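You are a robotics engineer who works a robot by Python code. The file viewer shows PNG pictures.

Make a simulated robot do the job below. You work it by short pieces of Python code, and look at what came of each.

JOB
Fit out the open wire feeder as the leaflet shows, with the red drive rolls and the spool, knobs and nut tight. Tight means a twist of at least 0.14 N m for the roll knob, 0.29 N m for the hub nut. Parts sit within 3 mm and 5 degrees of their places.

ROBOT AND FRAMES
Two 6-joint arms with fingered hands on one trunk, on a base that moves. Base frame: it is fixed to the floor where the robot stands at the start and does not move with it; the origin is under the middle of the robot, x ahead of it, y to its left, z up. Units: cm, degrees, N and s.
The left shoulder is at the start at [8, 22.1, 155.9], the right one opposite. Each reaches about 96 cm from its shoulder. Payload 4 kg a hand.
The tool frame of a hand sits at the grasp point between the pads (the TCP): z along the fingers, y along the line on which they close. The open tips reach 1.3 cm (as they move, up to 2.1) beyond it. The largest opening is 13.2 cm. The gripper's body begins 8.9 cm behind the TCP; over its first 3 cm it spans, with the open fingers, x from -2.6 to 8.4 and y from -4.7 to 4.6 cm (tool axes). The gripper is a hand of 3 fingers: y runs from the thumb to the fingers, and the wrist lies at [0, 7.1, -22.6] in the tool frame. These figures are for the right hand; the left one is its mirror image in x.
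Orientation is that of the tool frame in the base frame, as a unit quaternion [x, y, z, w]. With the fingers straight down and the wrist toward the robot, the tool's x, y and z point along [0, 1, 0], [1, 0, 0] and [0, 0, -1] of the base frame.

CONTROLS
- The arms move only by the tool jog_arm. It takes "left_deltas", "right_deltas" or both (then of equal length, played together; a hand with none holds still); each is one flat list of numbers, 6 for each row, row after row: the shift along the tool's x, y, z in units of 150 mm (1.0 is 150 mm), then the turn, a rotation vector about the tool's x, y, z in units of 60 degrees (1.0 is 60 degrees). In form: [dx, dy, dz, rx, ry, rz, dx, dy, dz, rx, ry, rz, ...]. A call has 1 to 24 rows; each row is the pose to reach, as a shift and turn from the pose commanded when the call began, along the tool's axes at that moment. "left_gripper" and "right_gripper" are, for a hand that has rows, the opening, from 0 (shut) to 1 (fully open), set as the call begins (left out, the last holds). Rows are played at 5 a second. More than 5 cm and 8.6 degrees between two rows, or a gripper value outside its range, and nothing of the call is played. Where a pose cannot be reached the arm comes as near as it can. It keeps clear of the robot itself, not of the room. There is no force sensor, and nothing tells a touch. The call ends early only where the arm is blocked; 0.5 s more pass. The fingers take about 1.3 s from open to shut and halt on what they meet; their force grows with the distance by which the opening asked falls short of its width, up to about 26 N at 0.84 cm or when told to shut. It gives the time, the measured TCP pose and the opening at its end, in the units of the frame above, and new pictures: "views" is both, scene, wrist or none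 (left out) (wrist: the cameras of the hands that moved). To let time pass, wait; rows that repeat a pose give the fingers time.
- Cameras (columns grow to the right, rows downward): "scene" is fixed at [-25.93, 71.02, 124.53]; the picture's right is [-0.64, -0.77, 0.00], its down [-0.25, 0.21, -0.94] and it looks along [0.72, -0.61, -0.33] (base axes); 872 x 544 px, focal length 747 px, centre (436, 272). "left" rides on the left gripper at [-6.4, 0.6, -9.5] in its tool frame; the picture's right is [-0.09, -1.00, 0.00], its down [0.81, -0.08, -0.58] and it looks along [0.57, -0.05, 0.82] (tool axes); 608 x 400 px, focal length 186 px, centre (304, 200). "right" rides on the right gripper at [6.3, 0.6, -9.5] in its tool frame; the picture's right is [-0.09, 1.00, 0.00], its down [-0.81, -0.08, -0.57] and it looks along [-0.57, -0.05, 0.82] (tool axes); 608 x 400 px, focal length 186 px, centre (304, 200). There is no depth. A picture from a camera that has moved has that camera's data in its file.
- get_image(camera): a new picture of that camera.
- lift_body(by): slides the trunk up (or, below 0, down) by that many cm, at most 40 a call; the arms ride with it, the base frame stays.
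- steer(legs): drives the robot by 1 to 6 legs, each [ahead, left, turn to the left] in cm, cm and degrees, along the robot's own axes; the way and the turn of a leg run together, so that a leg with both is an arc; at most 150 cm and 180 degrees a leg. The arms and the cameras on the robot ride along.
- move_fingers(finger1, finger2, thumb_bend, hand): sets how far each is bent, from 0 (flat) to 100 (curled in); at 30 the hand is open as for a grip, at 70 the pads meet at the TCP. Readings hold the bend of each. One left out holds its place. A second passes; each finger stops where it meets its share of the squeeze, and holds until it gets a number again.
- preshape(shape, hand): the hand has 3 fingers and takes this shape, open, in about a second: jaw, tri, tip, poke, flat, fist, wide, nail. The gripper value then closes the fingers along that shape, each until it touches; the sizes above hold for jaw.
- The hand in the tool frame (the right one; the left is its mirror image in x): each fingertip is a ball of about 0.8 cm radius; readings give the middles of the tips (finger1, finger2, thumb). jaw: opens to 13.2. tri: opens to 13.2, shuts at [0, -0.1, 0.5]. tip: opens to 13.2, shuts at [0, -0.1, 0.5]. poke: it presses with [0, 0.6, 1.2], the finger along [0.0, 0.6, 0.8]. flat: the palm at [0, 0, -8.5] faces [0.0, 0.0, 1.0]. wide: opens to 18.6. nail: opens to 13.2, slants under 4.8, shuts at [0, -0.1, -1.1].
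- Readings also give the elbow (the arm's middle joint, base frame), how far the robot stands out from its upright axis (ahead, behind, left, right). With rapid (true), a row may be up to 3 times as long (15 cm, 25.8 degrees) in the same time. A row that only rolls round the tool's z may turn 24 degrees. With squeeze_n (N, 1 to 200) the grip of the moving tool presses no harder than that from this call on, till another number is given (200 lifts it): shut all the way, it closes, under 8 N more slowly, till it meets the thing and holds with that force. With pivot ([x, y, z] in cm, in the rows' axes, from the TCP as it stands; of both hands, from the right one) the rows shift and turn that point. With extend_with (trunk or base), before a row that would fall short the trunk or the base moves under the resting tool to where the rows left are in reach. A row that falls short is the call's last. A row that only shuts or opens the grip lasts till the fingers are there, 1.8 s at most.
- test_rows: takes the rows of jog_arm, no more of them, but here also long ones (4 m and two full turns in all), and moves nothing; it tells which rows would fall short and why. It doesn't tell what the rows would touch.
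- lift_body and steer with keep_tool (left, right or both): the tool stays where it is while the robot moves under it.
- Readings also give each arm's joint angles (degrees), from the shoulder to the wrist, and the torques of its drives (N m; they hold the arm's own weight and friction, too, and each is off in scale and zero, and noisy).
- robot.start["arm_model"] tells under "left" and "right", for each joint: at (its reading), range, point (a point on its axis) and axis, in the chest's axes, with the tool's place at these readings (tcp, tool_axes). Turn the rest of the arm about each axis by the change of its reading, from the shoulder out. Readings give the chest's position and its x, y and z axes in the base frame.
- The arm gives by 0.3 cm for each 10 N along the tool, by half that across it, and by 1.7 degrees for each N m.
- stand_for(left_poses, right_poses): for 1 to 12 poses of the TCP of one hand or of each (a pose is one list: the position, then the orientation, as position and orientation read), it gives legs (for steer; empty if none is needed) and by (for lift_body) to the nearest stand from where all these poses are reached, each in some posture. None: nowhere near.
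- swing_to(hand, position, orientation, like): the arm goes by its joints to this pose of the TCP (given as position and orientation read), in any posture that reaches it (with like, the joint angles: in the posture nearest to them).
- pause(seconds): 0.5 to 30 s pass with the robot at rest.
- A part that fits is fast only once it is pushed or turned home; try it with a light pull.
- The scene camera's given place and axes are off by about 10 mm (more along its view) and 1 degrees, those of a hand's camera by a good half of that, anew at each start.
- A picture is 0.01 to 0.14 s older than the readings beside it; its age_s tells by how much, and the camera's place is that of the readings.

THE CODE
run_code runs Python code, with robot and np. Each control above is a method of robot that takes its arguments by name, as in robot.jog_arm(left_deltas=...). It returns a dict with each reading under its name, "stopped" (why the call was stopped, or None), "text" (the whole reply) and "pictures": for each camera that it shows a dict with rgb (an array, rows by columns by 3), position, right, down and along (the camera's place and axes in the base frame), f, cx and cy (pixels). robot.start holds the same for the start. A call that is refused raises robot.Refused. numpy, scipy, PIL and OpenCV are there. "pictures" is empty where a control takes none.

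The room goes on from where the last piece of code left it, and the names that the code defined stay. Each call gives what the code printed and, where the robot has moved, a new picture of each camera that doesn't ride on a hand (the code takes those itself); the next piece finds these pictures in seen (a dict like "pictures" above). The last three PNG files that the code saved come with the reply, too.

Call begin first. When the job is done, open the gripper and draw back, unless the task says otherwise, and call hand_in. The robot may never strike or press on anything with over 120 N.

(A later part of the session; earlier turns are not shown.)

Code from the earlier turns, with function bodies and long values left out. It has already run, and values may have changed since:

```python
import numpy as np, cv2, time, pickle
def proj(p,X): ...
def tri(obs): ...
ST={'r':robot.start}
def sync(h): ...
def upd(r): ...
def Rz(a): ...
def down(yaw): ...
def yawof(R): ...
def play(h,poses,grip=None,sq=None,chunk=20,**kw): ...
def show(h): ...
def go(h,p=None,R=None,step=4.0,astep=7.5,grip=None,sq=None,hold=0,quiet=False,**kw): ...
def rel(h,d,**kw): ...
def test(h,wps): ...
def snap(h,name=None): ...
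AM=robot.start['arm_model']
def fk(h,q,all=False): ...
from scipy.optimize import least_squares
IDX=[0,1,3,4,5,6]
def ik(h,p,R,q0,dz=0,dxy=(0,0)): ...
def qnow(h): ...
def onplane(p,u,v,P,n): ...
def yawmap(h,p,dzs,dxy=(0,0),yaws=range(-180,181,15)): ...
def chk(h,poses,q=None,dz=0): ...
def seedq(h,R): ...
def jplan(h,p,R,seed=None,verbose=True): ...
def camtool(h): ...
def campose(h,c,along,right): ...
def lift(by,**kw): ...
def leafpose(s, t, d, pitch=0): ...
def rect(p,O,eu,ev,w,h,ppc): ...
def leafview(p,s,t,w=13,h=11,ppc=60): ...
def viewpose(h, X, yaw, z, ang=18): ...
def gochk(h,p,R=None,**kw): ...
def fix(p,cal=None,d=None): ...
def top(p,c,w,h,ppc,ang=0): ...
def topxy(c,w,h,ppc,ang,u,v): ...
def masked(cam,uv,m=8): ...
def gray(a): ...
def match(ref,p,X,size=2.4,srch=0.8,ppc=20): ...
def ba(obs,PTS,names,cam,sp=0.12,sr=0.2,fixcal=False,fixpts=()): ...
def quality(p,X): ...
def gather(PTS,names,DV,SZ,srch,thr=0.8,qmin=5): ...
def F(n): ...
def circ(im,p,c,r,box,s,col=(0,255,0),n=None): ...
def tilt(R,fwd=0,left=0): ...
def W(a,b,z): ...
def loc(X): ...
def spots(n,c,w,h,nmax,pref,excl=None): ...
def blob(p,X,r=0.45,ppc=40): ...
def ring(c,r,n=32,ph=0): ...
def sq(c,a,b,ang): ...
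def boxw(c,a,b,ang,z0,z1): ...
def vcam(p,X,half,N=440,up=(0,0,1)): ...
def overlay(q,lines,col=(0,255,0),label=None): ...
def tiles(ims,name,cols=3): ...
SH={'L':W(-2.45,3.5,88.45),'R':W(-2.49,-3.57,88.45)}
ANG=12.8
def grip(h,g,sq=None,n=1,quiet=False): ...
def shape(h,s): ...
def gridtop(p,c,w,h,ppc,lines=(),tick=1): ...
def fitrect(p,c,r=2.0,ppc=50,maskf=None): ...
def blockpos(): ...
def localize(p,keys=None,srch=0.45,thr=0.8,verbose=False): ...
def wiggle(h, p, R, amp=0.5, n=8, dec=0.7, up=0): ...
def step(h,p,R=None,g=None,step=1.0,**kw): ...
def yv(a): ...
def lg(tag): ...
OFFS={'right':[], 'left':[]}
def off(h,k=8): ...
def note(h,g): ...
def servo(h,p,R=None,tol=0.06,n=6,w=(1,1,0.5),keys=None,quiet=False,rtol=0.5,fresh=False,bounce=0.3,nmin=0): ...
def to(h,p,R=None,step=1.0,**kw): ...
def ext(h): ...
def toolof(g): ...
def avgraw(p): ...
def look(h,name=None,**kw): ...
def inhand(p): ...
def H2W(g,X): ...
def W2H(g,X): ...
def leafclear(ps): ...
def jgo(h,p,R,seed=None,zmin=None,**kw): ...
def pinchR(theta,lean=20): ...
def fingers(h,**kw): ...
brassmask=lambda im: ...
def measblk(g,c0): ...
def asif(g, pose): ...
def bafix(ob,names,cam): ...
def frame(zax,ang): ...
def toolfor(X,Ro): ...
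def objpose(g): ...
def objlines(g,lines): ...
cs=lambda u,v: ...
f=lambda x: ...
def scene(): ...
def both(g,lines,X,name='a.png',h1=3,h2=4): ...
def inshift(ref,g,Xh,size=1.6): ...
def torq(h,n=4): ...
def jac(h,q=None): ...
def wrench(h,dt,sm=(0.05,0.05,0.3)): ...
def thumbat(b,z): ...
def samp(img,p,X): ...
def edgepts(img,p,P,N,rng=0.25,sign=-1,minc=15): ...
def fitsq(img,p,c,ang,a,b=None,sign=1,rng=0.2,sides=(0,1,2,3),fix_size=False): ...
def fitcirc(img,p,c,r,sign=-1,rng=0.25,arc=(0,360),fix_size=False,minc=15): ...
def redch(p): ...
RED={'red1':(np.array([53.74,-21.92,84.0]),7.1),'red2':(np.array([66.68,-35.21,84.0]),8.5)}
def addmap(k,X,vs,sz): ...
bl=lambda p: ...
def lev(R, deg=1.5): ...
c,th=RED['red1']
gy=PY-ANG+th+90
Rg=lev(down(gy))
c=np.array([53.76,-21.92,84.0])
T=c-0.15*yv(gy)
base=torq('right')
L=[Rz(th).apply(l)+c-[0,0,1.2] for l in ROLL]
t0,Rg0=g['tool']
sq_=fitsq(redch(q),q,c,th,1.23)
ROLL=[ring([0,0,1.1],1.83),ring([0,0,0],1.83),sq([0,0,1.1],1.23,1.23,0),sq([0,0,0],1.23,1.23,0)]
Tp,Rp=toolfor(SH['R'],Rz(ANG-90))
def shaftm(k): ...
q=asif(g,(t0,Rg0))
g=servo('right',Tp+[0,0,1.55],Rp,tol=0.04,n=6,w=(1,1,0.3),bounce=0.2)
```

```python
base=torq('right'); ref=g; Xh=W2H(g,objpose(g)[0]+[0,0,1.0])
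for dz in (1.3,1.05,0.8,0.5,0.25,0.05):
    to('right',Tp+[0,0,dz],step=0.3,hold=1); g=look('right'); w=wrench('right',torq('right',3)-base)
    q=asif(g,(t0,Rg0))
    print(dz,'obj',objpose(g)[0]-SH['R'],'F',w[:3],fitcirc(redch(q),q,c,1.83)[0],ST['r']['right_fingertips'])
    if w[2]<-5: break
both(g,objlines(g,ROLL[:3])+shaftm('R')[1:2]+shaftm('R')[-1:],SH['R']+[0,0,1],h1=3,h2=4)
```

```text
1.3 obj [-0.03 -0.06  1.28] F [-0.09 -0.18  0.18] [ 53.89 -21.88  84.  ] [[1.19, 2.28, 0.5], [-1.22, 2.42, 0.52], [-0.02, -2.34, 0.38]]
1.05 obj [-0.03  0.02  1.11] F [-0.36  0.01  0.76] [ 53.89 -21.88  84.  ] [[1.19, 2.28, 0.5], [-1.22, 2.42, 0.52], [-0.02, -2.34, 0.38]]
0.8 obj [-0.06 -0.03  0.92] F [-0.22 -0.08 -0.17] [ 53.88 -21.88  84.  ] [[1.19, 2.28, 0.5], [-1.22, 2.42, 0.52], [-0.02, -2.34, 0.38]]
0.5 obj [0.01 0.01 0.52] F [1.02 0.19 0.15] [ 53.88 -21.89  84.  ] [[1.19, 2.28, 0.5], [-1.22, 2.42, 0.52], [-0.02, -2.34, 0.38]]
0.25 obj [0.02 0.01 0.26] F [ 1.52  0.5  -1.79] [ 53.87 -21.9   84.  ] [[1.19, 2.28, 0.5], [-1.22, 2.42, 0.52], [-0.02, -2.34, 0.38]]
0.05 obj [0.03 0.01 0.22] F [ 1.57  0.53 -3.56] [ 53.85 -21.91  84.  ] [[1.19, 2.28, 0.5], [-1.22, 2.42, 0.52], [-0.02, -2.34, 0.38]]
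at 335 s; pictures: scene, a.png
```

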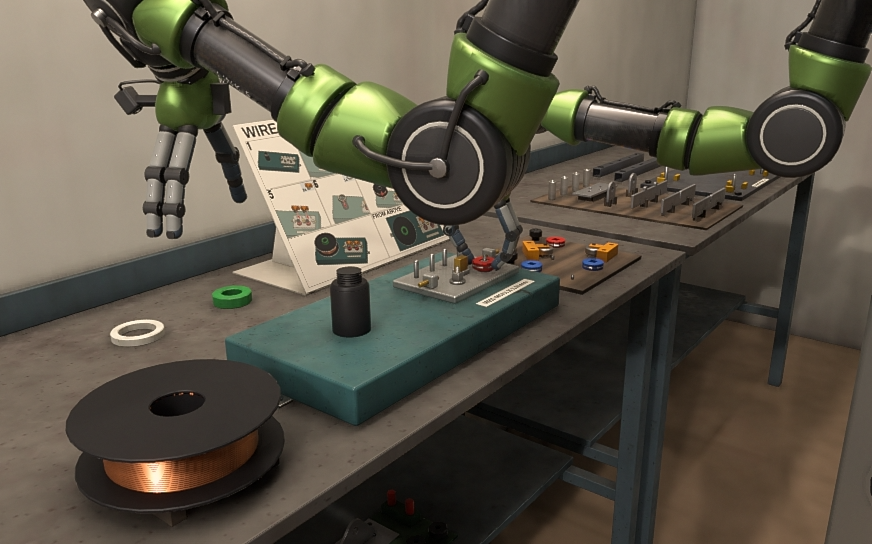

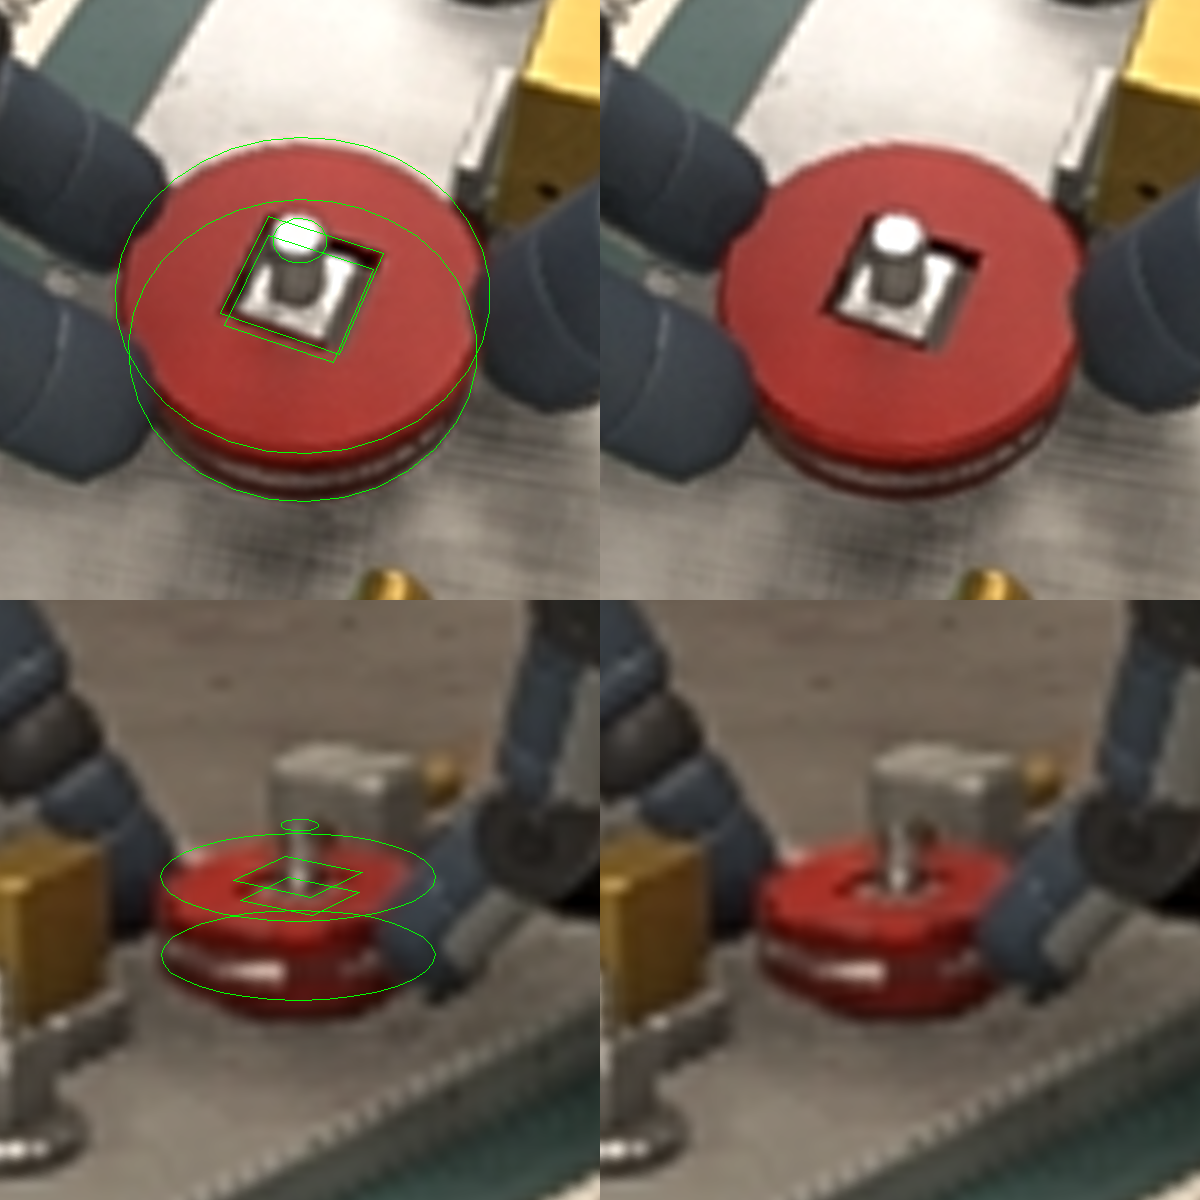

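```python
to('right',Tp+[0,0,0.2],step=0.3)
grip('right',4.2/13.2)
to('right',Tp+[0,0,5.5],step=1.0)
g=look('right','RR1'); X=SH['R']*[1,1,0]+[0,0,89.7]; print(fitcirc(redch(g),g,X,1.83))
a=[overlay(vcam(p,X-[0,0,.5],3.5,440),[ring(X,1.83),ring(X-[0,0,1.2],1.83)]) for p in (g,scene())]
c,th=RED['red2']; PY=-137; gy=PY-ANG+th; Rg=lev(down(gy))
gochk('right',(58,-18,95),down(-141),grip=4.8/13.2)
gochk('right',c+[0,0,5],Rg)
g=look('right'); print(g['n'],g['tool'][0])
s_=fitsq(redch(g),g,c,th,1.23); print(s_,fitcirc(redch(g),g,c,1.83))
tiles(a+[vcam(g,c,7,440)['rgb']],'a.png',3)
```

```text
right g 0.318 w 4.27 bend [58.0, 57.0, 57.0] tips [[1.2, 2.78, 0.48], [-1.15, 2.93, 0.47], [0.09, -3.03, 0.4]]
(array([53.3 , -3.71, 89.7 ]), np.float64(1.743), 0.014, 60)
right t 339.6 pos [ 58.29 -17.92  95.42] yaw -141.1 err [0.29 0.08 0.42] rot [ 0.21 -0.1  -0.08] w 4.86 q [0.6, 10.5, 0.0, 95.2, 25.4, -74.0, 140.6]
right t 341.4 pos [ 66.66 -35.18  89.16] yaw -141.3 err [-0.02  0.03  0.16] rot [ 0.15 -0.16 -0.04] w 4.86 q [17.9, 30.2, 0.0, 55.5, 34.9, -66.3, 114.4]
3 [ 66.74 -35.19  89.08]
(array([ 66.65, -35.2 ,  84.  ]), np.float64(8.5), np.float64(1.22), np.float64(1.22), 0.008) (array([ 66.66, -35.21,  84.  ]), np.float64(1.815), 0.017, 60)
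at 341 s; pictures: scene, a.png
```

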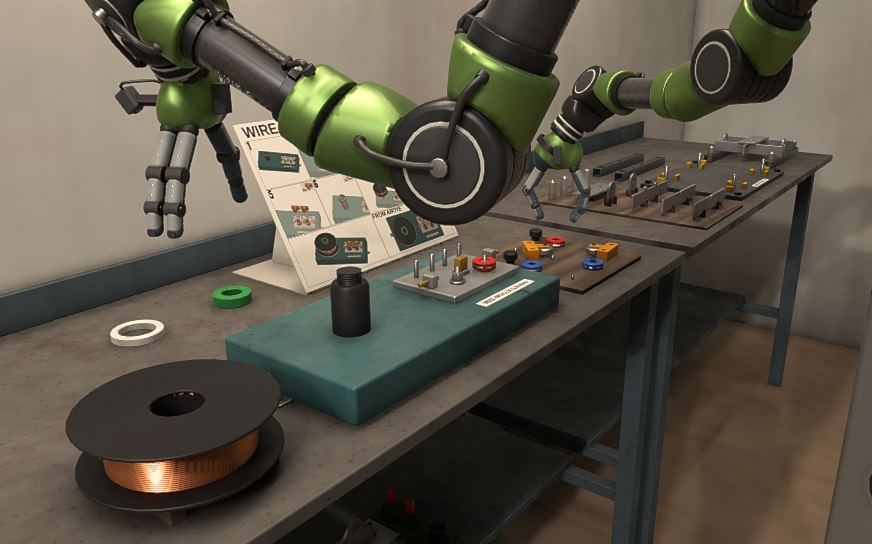

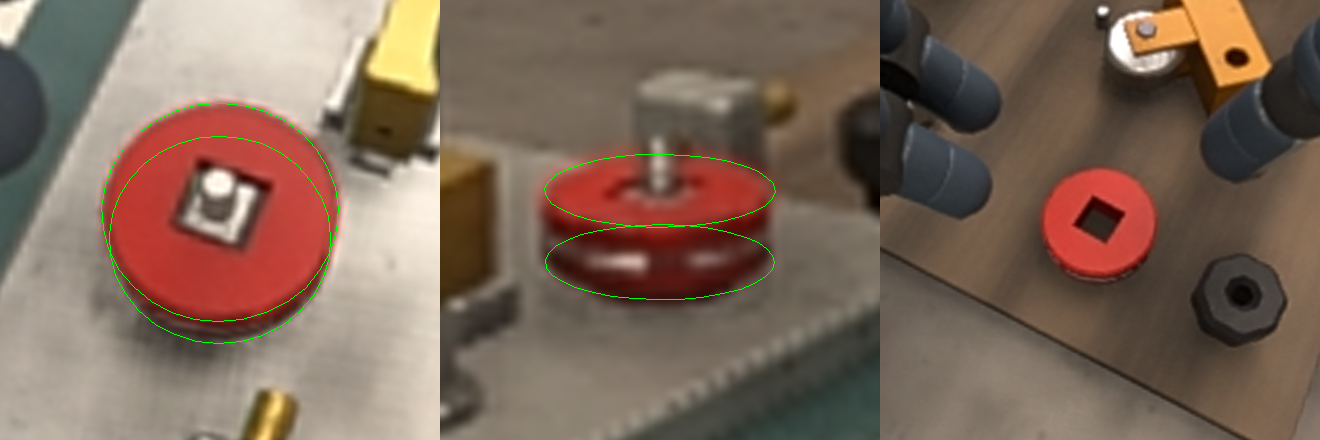

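```python
c=np.array([66.66,-35.2,84.0]); T=c-0.15*yv(gy); T[2]=84.17
OFFS['right']=[]; note('right',g)
to('right',T+[0,0,1.6],step=1.2); g=servo('right',T+[0,0,1.6],Rg,tol=0.08,n=3); base=torq('right')
to('right',T,step=0.5); g=servo('right',T,Rg,tol=0.06,w=(1,1,0.6),n=4); print(wrench('right',torq('right')-base))
print(fitsq(redch(g),g,c,th,1.23))
r=grip('right',3.6/13.2,sq=200)
r=grip('right',2.9/13.2)
g=look('right','roll2'); print(g['tool'][0],wrench('right',torq('right')-base)); print(fitsq(redch(g),g,c,th,1.23))
t0,Rg0=g['tool']
for dz in (0.8,1.6,4):
    rel('right',[0,0,dz],step=0.4 if dz<1 else 1.0,quiet=True); g=look('right'); q=asif(g,(t0,Rg0))
    print(ST['r']['right_fingertips'],ST['r']['right_gripper_width']); print('  ',fitsq(redch(q),q,c,th,1.23),fitcirc(redch(q),q,c,1.83))
sq_=fitsq(redch(q),q,c,th,1.23)
OBJ=(Rg0.inv().apply(sq_[0]-[0,0,1.15]-t0),Rg0.inv()*Rz(sq_[1]))
ROLL=[ring([0,0,1.15],1.83),ring([0,0,0],1.83),sq([0,0,1.15],1.23,1.23,0),sq([0,0,0],1.23,1.23,0)]
both(g,objlines(g,ROLL),objpose(g)[0]+[0,0,.6],h1=3.3,h2=4)
```

```text
servo it 2 n 3 tool [ 66.8  -35.07  85.73] err [ 0.03  0.03 -0.04] rot [ 0.14 -0.13 -0.03] off [0.15 0.1  0.1 ]
servo it 4 n 1 tool [ 66.81 -35.08  84.34] err [0.03 0.03 0.17] rot [ 0.1  -0.26  0.12] off [0.26 0.11 0.22]
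[ 0.08 -2.13 -6.17  0.02  0.01  0.05]
(array([ 66.59, -35.18,  84.  ]), np.float64(8.6), np.float64(1.24), np.float64(1.24), 0.004)
right g 0.273 w 3.47 bend [59.0, 58.0, 60.0] tips [[1.25, 2.74, 0.53], [-1.2, 2.62, 0.65], [0.0, -2.52, 0.43]]
right g 0.22 w 3.26 bend [61.0, 61.0, 61.0] tips [[1.25, 2.33, 0.51], [-1.17, 2.38, 0.5], [0.02, -2.26, 0.3]]
[ 66.86 -35.14  84.22] [-1.26 -0.65 -3.27  0.06 -0.02  0.01]
(array([ 66.58, -35.24,  84.  ]), np.float64(7.4), np.float64(1.24), np.float64(1.24), 0.004)
[[1.25, 2.33, 0.51], [-1.23, 2.26, 0.53], [-0.05, -2.31, 0.45]] 3.13
   (array([ 66.62, -35.25,  84.  ]), np.float64(7.0), np.float64(1.23), np.float64(1.23), 0.005) (array([ 66.65, -35.29,  84.  ]), np.float64(1.821), 0.019, 60)
[[1.25, 2.33, 0.51], [-1.2, 2.46, 0.49], [-0.05, -2.31, 0.45]] 3.11
   (array([ 66.62, -35.27,  84.  ]), np.float64(7.2), np.float64(1.23), np.float64(1.23), 0.004) (array([ 66.67, -35.31,  84.  ]), np.float64(1.811), 0.021, 60)
[[1.25, 2.33, 0.51], [-1.2, 2.46, 0.49], [-0.02, -2.43, 0.42]] 3.06
   (array([ 66.67, -35.26,  84.  ]), np.float64(6.8), np.float64(1.23), np.float64(1.22), 0.004) (array([ 66.7 , -35.31,  84.  ]), np.float64(1.81), 0.028, 60)
at 361 s; pictures: scene, a.png
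```

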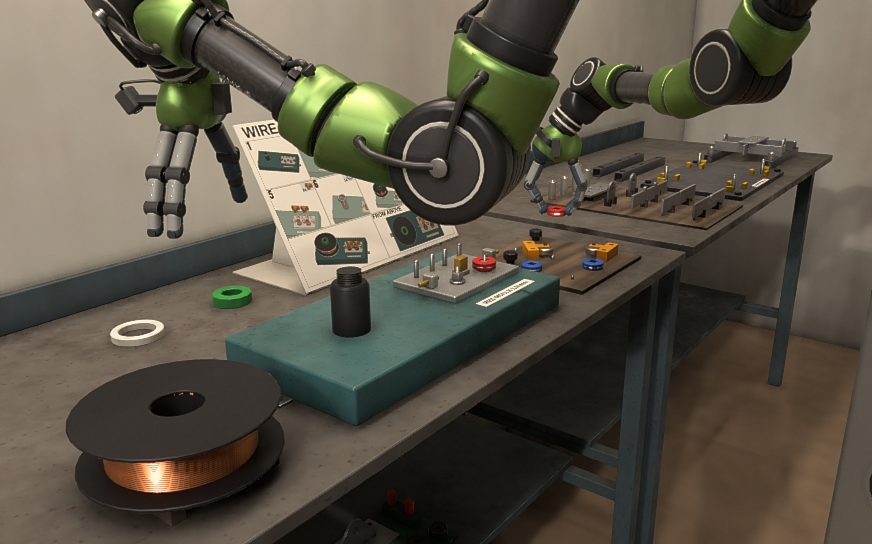

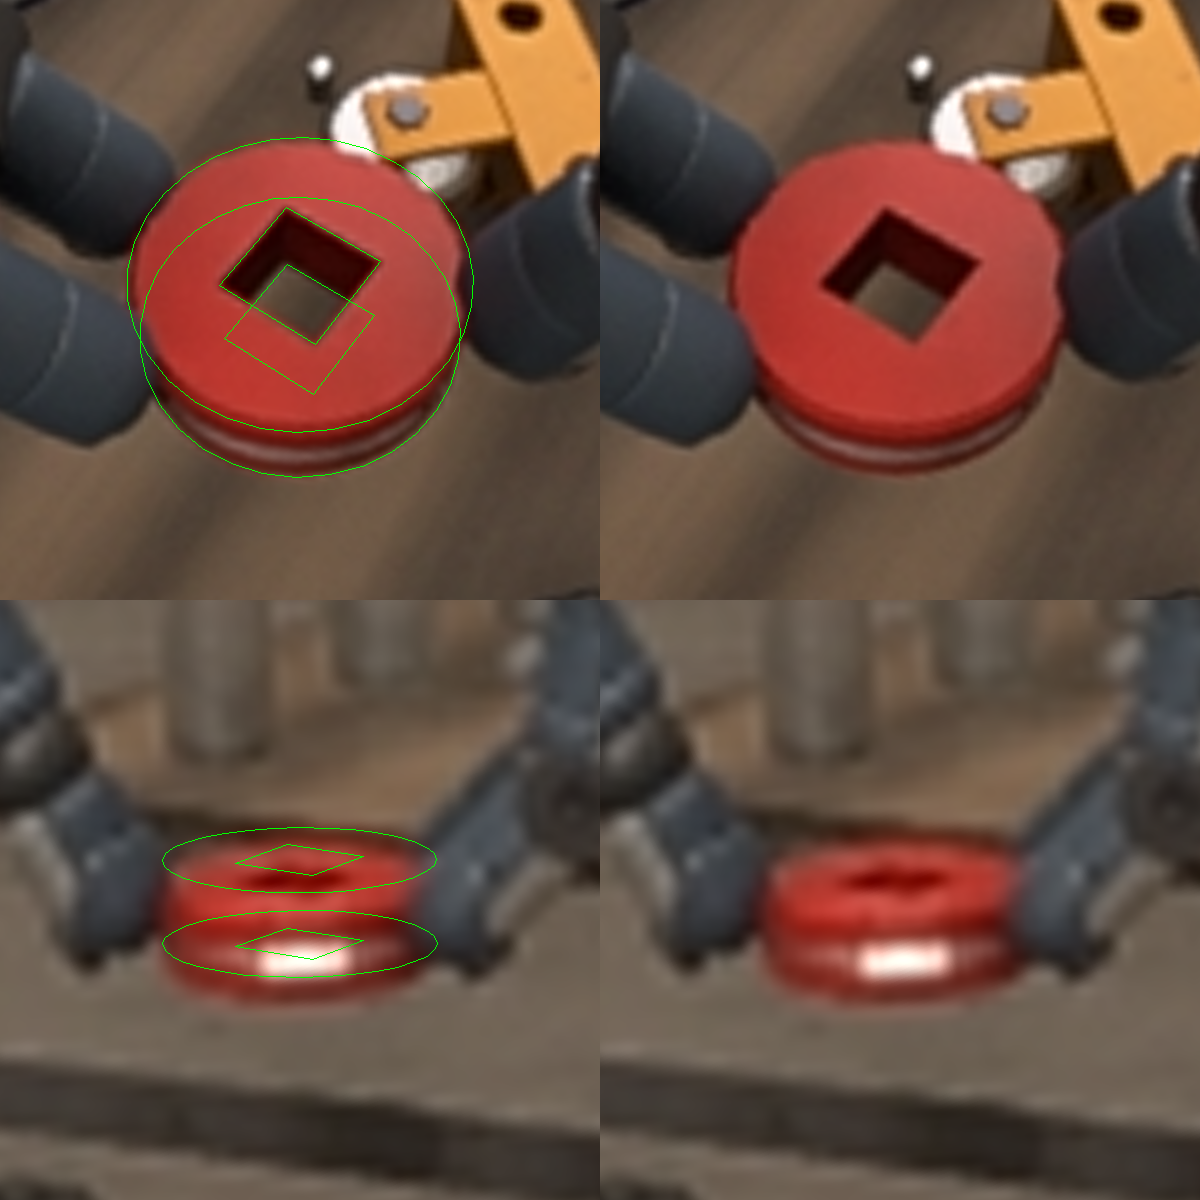

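```python
rel('right',[0,0,-5.6],step=1.0,quiet=True)
for i in range(4):
    g=look('right'); q=asif(g,(t0,Rg0)); print(ST['r']['t'],ST['r']['right_gripper_width'],ST['r']['right_fingertips'],fitsq(redch(q),q,c,th,1.23))
    upd(robot.pause(seconds=3))
both(g,objlines(g,ROLL),objpose(g)[0]+[0,0,.6],h1=3.3,h2=4)
```

```text
362.9 3.0 [[1.25, 2.33, 0.51], [-1.2, 2.46, 0.49], [0.0, -2.27, 0.36]] (array([ 66.66, -35.28,  84.  ]), np.float64(7.0), np.float64(1.22), np.float64(1.22), 0.004)
365.9 3.01 [[1.25, 2.33, 0.51], [-1.2, 2.46, 0.49], [0.06, -2.41, 0.39]] (array([ 66.66, -35.28,  84.  ]), np.float64(6.7), np.float64(1.23), np.float64(1.22), 0.004)
368.9 3.0 [[1.2, 2.31, 0.58], [-1.2, 2.46, 0.49], [-0.04, -2.32, 0.37]] (array([ 66.65, -35.29,  84.  ]), np.float64(6.5), np.float64(1.23), np.float64(1.22), 0.004)
371.9 3.0 [[1.2, 2.31, 0.58], [-1.2, 2.46, 0.49], [-0.04, -2.32, 0.37]] (array([ 66.65, -35.29,  84.  ]), np.float64(6.6), np.float64(1.23), np.float64(1.22), 0.004)
at 375 s; pictures: scene, a.png
```

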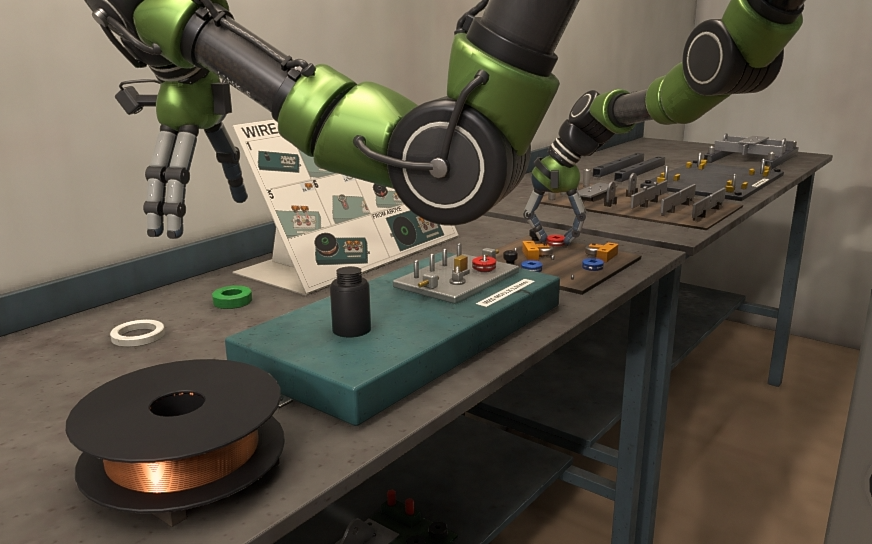

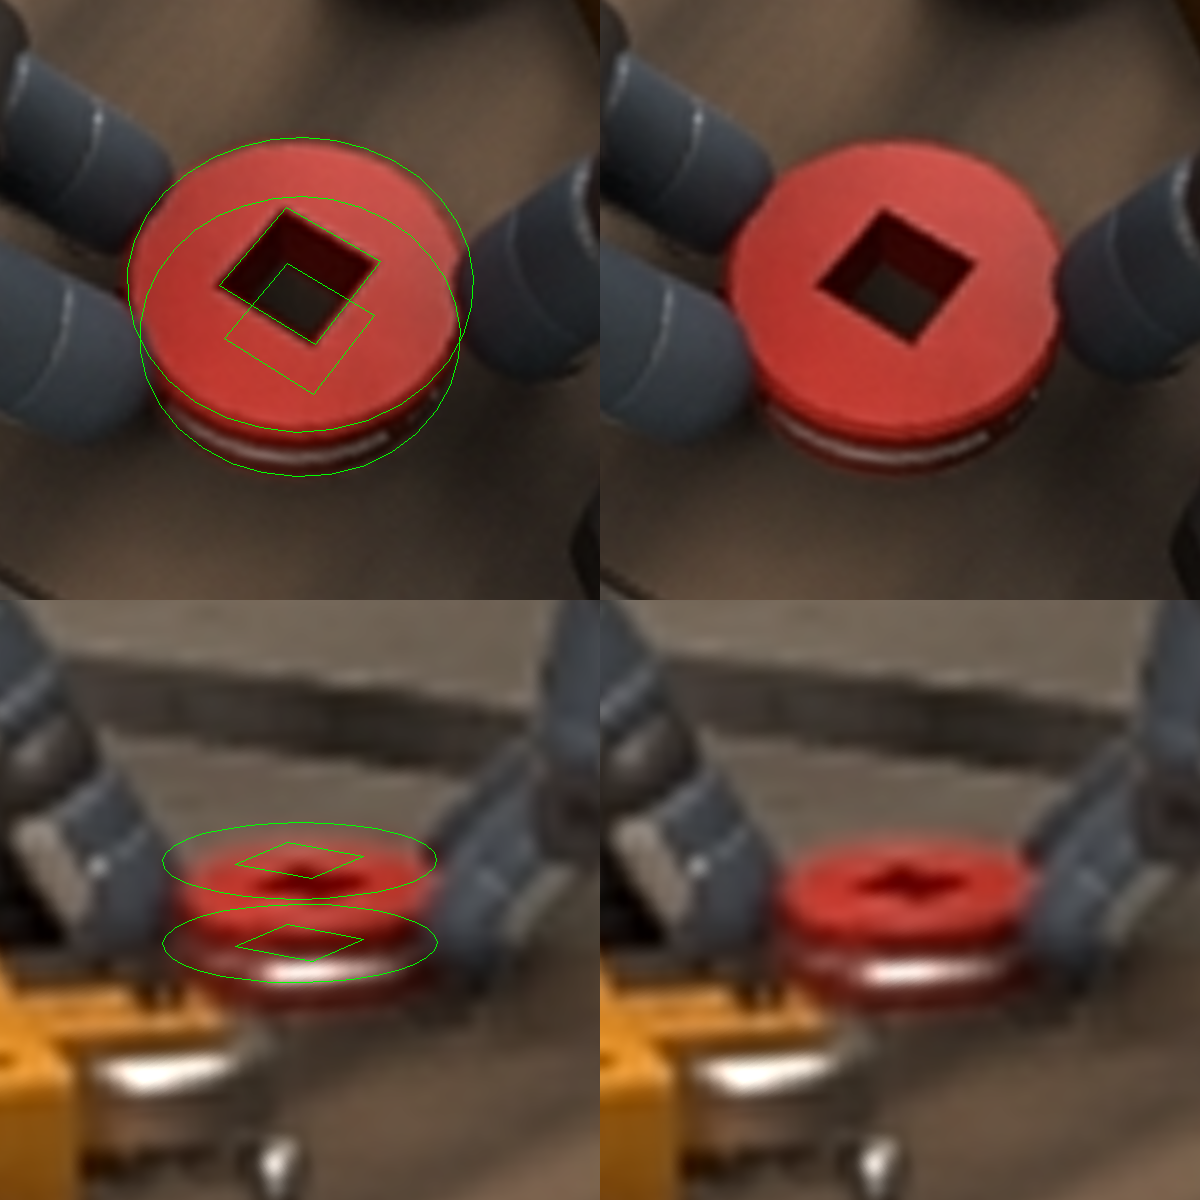

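```python
c2=c-[0,0,0.2]+0.12*yv(gy+90)
sq_=fitsq(redch(q),q,c2,th,1.23); print(sq_); c2=sq_[0]
OBJ=(Rg0.inv().apply(sq_[0]-[0,0,1.15]-t0),Rg0.inv()*Rz(sq_[1]))
Tp,Rp=toolfor(SH['L'],Rz(ANG)); print(Tp,yawof(Rp),ik('right',Tp,Rp,qnow('right')))
rel('right',[0,0,4],step=0.8,quiet=True)
gochk('right',(61,-19,94.5),step=1.5)
gochk('right',Tp+[0,0,4.6],Rp,step=1.5)
OFFS['right']=[]; g=look('right'); note('right',g)
to('right',Tp+[0,0,2.7],step=0.6)
g=servo('right',Tp+[0,0,2.7],Rp,tol=0.08,nmin=1,n=2,bounce=0.2)
q=asif(g,(t0,Rg0)); print(fitsq(redch(q),q,c2,th,1.23),ST['r']['right_gripper_width'])
to('right',Tp+[0,0,1.55],step=0.4)
g=servo('right',Tp+[0,0,1.55],Rp,tol=0.04,n=6,w=(1,1,0.3),bounce=0.2)
both(g,objlines(g,ROLL[2:])+shaftm('L')[1:2]+shaftm('L')[-1:],SH['L']+[0,0,2],h1=2.6,h2=4)
```

```text
(array([ 66.57, -35.2 ,  83.8 ]), np.float64(6.6), np.float64(1.25), np.float64(1.24), 0.004)
[51.95  3.3  90.07] -135.08087706712325 (array([-27.89,   9.7 ,   0.  ,  87.18,  12.07, -60.13, 160.39]), np.float64(4.469981400235005e-11))
right t 379.7 pos [ 61.24 -18.84  94.58] yaw -141.3 err [0.24 0.16 0.08] rot [-0.17 -0.04 -0.19] w 3.04 q [1.0, 15.5, 0.0, 87.3, 24.5, -72.9, 139.2]
right t 383.6 pos [52.02  3.71 94.34] yaw -135.0 err [ 0.07  0.41 -0.33] rot [-0.26 -0.13  0.05] w 3.04 q [-28.4, 10.1, 0.0, 94.1, 10.8, -67.1, 162.4]
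servo it 2 n 4 tool [51.97  3.3  92.99] err [0.02 0.   0.21] rot [ 0.1   0.35 -0.36] off [ 0.18  0.31 -0.1 ]
(array([ 66.63, -35.27,  83.8 ]), np.float64(6.6), np.float64(1.36), np.float64(1.36), 0.05) 3.04
servo it 5 n 4 tool [51.98  3.28 91.59] err [ 0.02 -0.02 -0.03] rot [ 0.07 -0.19 -0.  ] off [ 0.21  0.27 -0.01]
at 392 s; pictures: scene, a.png
```

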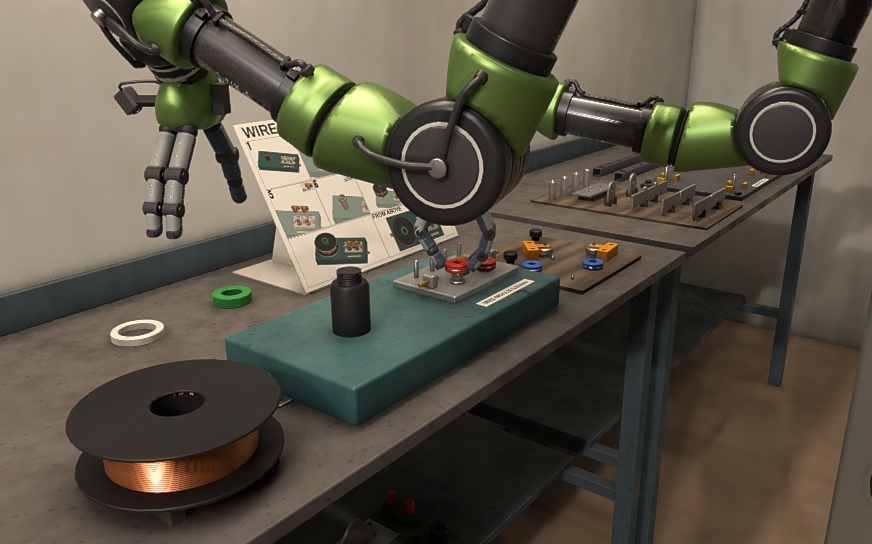

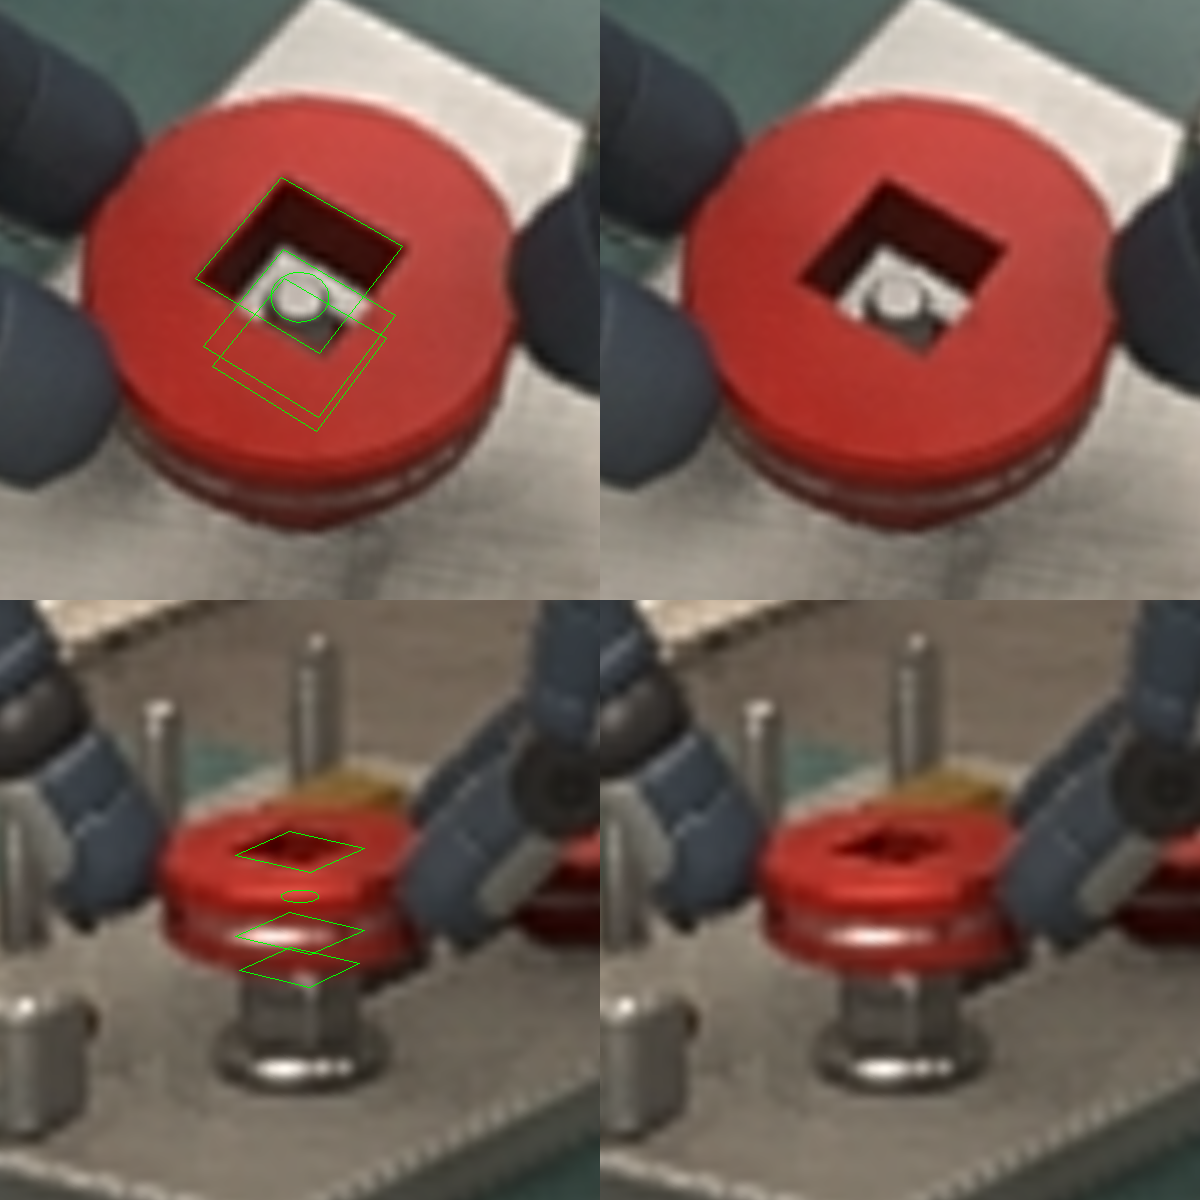

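```python
Tp=Tp+0.04*yv(-135)-0.04*yv(-45)-[0,0,0.08]
base=torq('right')
for dz in (1.3,1.05,0.8,0.5,0.25,0.05,-0.08):
    to('right',Tp+[0,0,dz],step=0.3,hold=1); g=look('right'); w=wrench('right',torq('right',3)-base)
    q=asif(g,(t0,Rg0))
    print(dz,'tool',g['tool'][0]-Tp,'F',w[:3],fitcirc(redch(q),q,c2,1.83)[0],ST['r']['right_gripper_width'])
    if w[2]<-3: break
both(g,objlines(g,ROLL[:3])+shaftm('L')[1:2]+shaftm('L')[-1:],SH['L']+[0,0,1],h1=3,h2=4)
```

```text
1.3 tool [ 0.09 -0.07  1.2 ] F [ 0.39 -0.01 -0.75] [ 66.68 -35.31  83.8 ] 3.03
1.05 tool [ 0.01 -0.05  0.91] F [ 0.48 -0.1  -0.79] [ 66.67 -35.3   83.8 ] 3.03
0.8 tool [-0.   -0.06  0.76] F [ 0.47 -0.58 -1.56] [ 66.66 -35.29  83.8 ] 3.01
0.5 tool [ 0.03 -0.06  0.45] F [ 0.13 -1.06 -1.76] [ 66.65 -35.28  83.8 ] 3.02
0.25 tool [ 0.02 -0.06  0.2 ] F [ 0.34 -0.57 -0.37] [ 66.66 -35.28  83.8 ] 3.02
0.05 tool [-0.01 -0.05  0.12] F [-1.27 -0.04 -3.18] [ 66.67 -35.29  83.8 ] 2.99
at 408 s; pictures: scene, a.png
```

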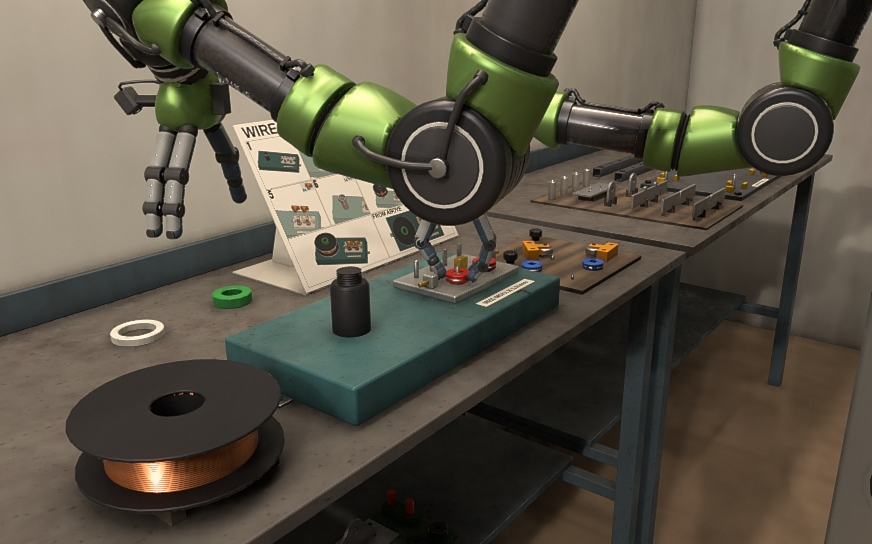

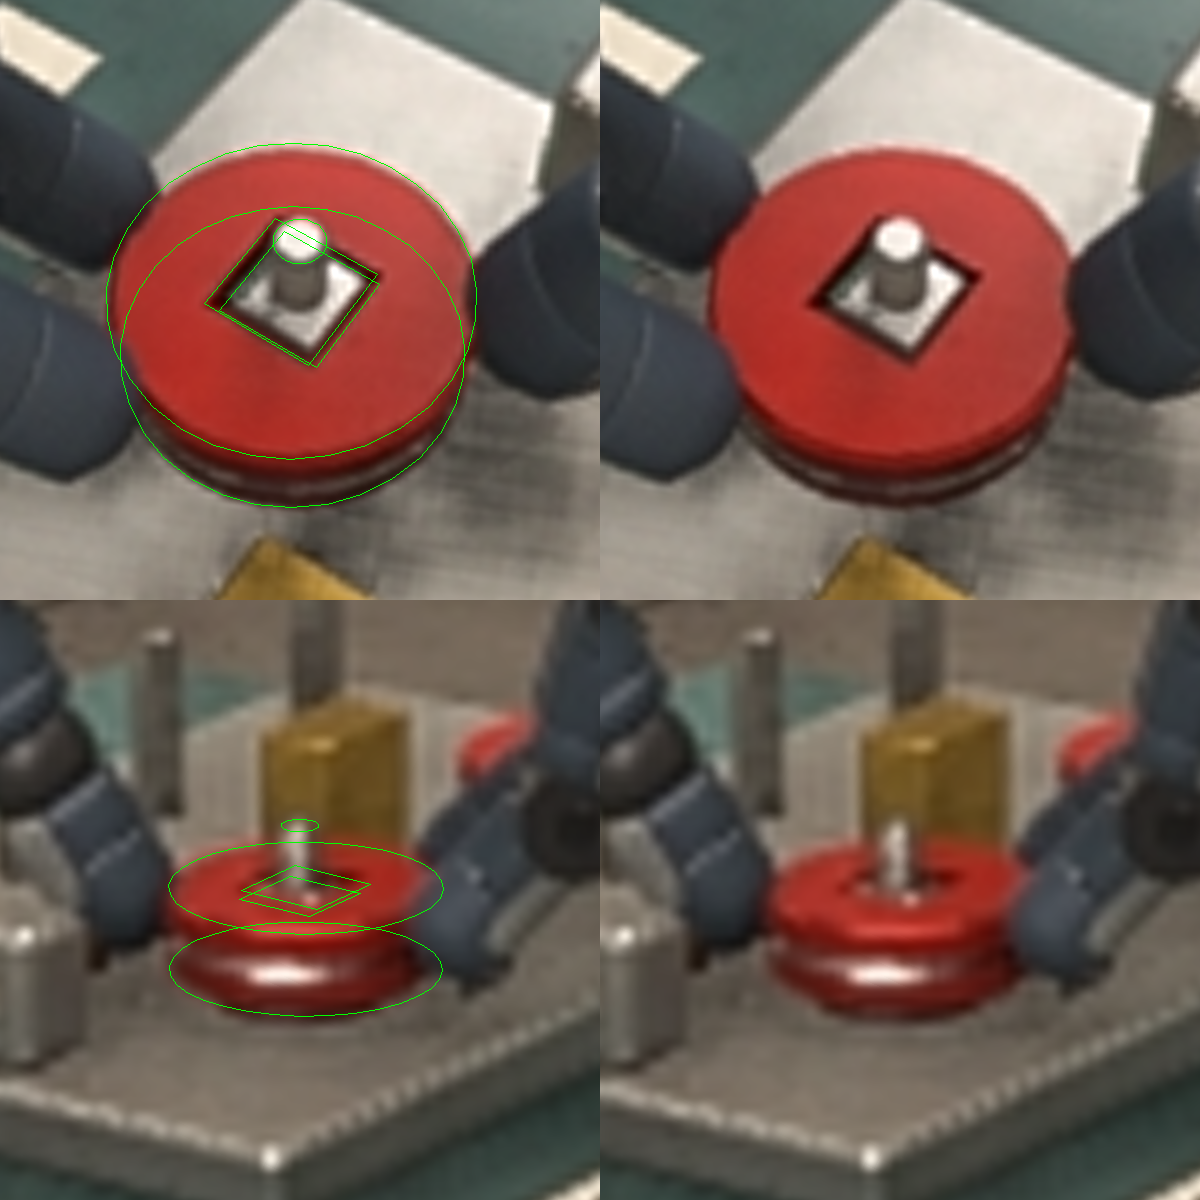

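```python
to('right',Tp+[0,0,0.12],step=0.3)
grip('right',4.1/13.2)
to('right',Tp+[0,0,5.0],step=1.0)
g=look('right','RR2'); X=SH['L']*[1,1,0]+[0,0,89.7]
a=[overlay(vcam(p,X-[0,0,.5],3.5,440),[ring(X,1.83),ring(X-[0,0,1.2],1.83)]) for p in (g,scene())]
gochk('right',(60,-15,95),down(-120),grip=3.6/13.2)
gochk('right',(62.5,-20.4,88.5),down(-120))
g=look('right','K1a'); print(g['n'])
def grayc(p): return gray(p['rgb'])
def fitoct(p,c,r=1.1,sign=-1,rng=0.22,arc=(0,360),img=None,minc=6):
    c=np.array(c,float); img=grayc(p) if img is None else img; ph=0
    ths=np.linspace(*arc,96,endpoint=False); N=np.array([yv(t) for t in ths])
    for it in range(2):
        Q,ok=edgepts(img,p,c+r*N,N,rng,sign,minc); Q=Q[ok]
        def f(x):
            d=Q[:,:2]-x[:2]; th=np.radians(x[3]+45*np.arange(8)); return (d@np.array([np.cos(th),np.sin(th)])).max(1)-x[2]
        s=min([least_squares(f,[c[0],c[1],r,p0],loss='cauchy',f_scale=0.02) for p0 in (0,15,30)],key=lambda s:s.cost); c[:2]=s.x[:2]; r=s.x[2]*1.03
    return c,round(s.x[2],3),round(s.x[3]%45,1),round(float(np.median(abs(s.fun))),3),len(Q)
ob=[]
for p in (F('Ba'),F('De'),F('Bb'),g):
    o=fitoct(p,[64.39,-20.4,84.8]); print(o); ob.append((p,*proj(p,o[0])))
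print(tri(ob))
tiles(a+[overlay(vcam(g,o[0],2.5,440),[ring(o[0],o[1]/np.cos(np.pi/8),8,o[2]+22.5)])],'a.png',3)
```

```text
right g 0.311 w 3.94 bend [58.0, 58.0, 58.0] tips [[1.26, 2.75, 0.49], [-1.16, 2.82, 0.47], [0.0, -2.91, 0.39]]
right t 412.7 pos [ 60.3  -14.74  94.93] yaw -119.9 err [ 0.3   0.26 -0.07] rot [ 0.02 -0.36  0.09] w 3.56 q [-1.2, 16.4, 0.0, 86.2, 34.0, -80.7, 122.0]
right t 413.8 pos [ 62.48 -20.18  88.71] yaw -119.9 err [-0.02  0.22  0.21] rot [ 0.02 -0.36  0.09] w 3.56 q [5.0, 20.3, 0.0, 70.2, 37.4, -74.4, 109.6]
3
(array([ 64.35, -20.45,  84.8 ]), np.float64(1.053), np.float64(15.7), 0.007, 96)
(array([ 64.37, -20.55,  84.8 ]), np.float64(1.044), np.float64(16.8), 0.016, 96)
(array([ 64.34, -20.43,  84.8 ]), np.float64(1.011), np.float64(13.6), 0.026, 88)
(array([ 64.28, -20.5 ,  84.8 ]), np.float64(0.995), np.float64(14.2), 0.021, 76)
(array([ 64.36, -20.51,  84.91]), [0.031, 0.025, 0.014, 0.057])
at 414 s; pictures: scene, a.png
```

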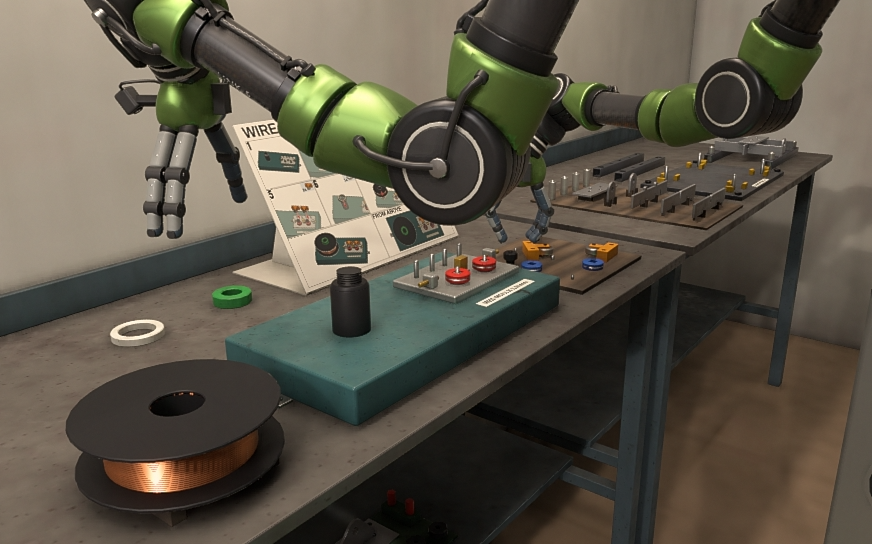

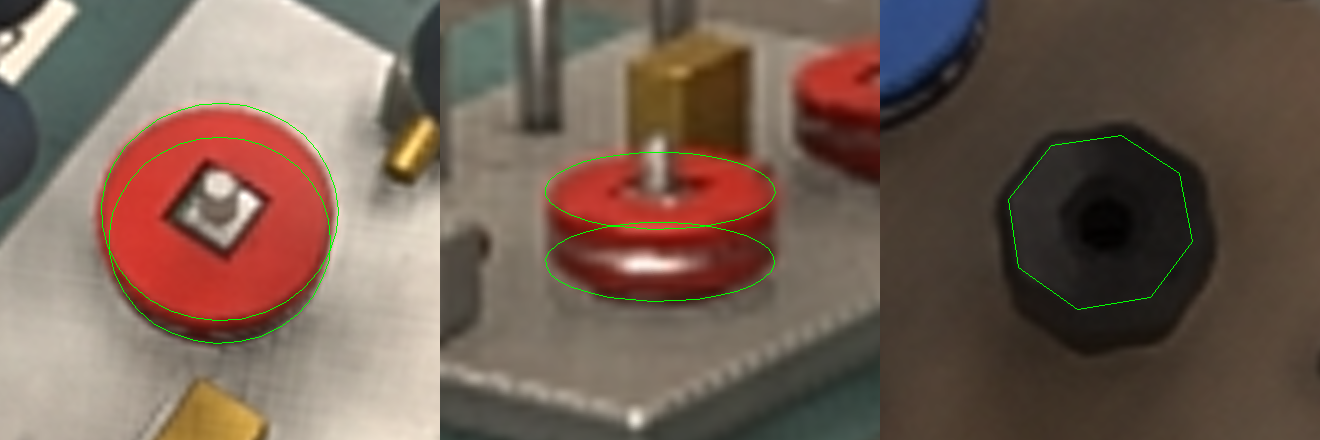

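```python
def yawrange(h,p,dz,start,tiltfn=lev,mg=2):
    out=[]
    for sg in (-1,1):
        q,e=ik(h,p,tiltfn(down(start)),seedq(h,down(start)),dz); y=start; m=AM[h]
        while abs(y-start)<400:
            q2,e=ik(h,p,tiltfn(down(y+5*sg)),q,dz)
            mm=min(min(q2[i]-m['range'][i][0],m['range'][i][1]-q2[i]) for i in IDX)
            if e>0.05 or mm<mg or q2[3]<15: break
            q=q2; y+=5*sg
        out.append(y)
    return out
for dz in (0,4,6,8,9.5):
    print(dz,[(k,z,yawrange('right',np.r_[SH[k][:2],z],dz,120)) for k in 'LR' for z in (91.8,93.5)])
```

```text
0 [('L', 91.8, [95, 200]), ('L', 93.5, [100, 200]), ('R', 91.8, [90, 190]), ('R', 93.5, [95, 190])]
4 [('L', 91.8, [75, 200]), ('L', 93.5, [85, 200]), ('R', 91.8, [75, 190]), ('R', 93.5, [80, 190])]
6 [('L', 91.8, [60, 200]), ('L', 93.5, [75, 200]), ('R', 91.8, [65, 195]), ('R', 93.5, [75, 190])]
8 [('L', 91.8, [-140, 200]), ('L', 93.5, [55, 200]), ('R', 91.8, [30, 195]), ('R', 93.5, [60, 195])]
9.5 [('L', 91.8, [-140, 200]), ('L', 93.5, [-140, 200]), ('R', 91.8, [-150, 195]), ('R', 93.5, [40, 195])]
at 414 s; pictures: none, as the robot has not moved
```

```python
K1=np.array([64.36,-20.5,84.9]); gy=150.7; Rg=lev(down(gy))
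gochk('right',(58,-21,92),down(-120))
jgo('right',(60,-21,92),Rg,zmin=88.5)
T=K1-0.19*yv(gy); T[2]=84.85
gochk('right',T+[0,0,3],Rg)
OFFS['right']=[]
g=servo('right',T+[0,0,1.8],Rg,tol=0.08,n=4,nmin=1)
KN=lambda c,ph:[ring(c,1.05/np.cos(np.pi/8),8,ph+22.5),ring(c,0.45),ring(c-[0,0,2.0],0.8)]
print(fitoct(g,K1))
both(g,KN(K1,15.7),K1-[0,0,.5],h1=4,h2=5)
```

```text
right t 414.8 pos [ 58.17 -20.82  91.95] yaw -119.9 err [ 0.17  0.18 -0.05] rot [ 0.02 -0.36  0.09] w 3.56 q [6.1, 12.8, 0.0, 86.0, 36.6, -81.6, 113.8]
right q1 [  -5.   13.    0.   86.  -22.  -67. -143.] rows 50
[[58.0, -21.0, 92.0], [63.0, -24.0, 93.0], [68.0, -25.0, 95.0], [71.0, -22.0, 98.0], [72.0, -18.0, 99.0], [70.0, -15.0, 98.0], [66.0, -14.0, 95.0], [63.0, -16.0, 93.0], [60.0, -21.0, 92.0]]
right t 426.5 pos [ 60.31 -20.84  92.15] yaw 150.8 err [0.31 0.16 0.15] rot [ 0.06 -0.18  0.07] w 3.56 q [-5.2, 13.0, 0.0, 86.5, -22.4, -67.5, -142.8]
right t 428.2 pos [ 64.74 -20.4   87.79] yaw 150.8 err [ 0.21  0.19 -0.06] rot [ 0.12 -0.28  0.07] w 3.56 q [-5.4, 20.6, 0.0, 68.4, -24.6, -57.9, -138.0]
servo it 2 n 4 tool [ 64.55 -20.62  86.69] err [ 0.03 -0.03  0.04] rot [ 0.04 -0.18  0.07] off [ 0.23  0.16 -0.04]
(array([ 64.37, -20.49,  84.9 ]), np.float64(1.025), np.float64(16.4), 0.014, 93)
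at 430 s; pictures: scene, a.png
```

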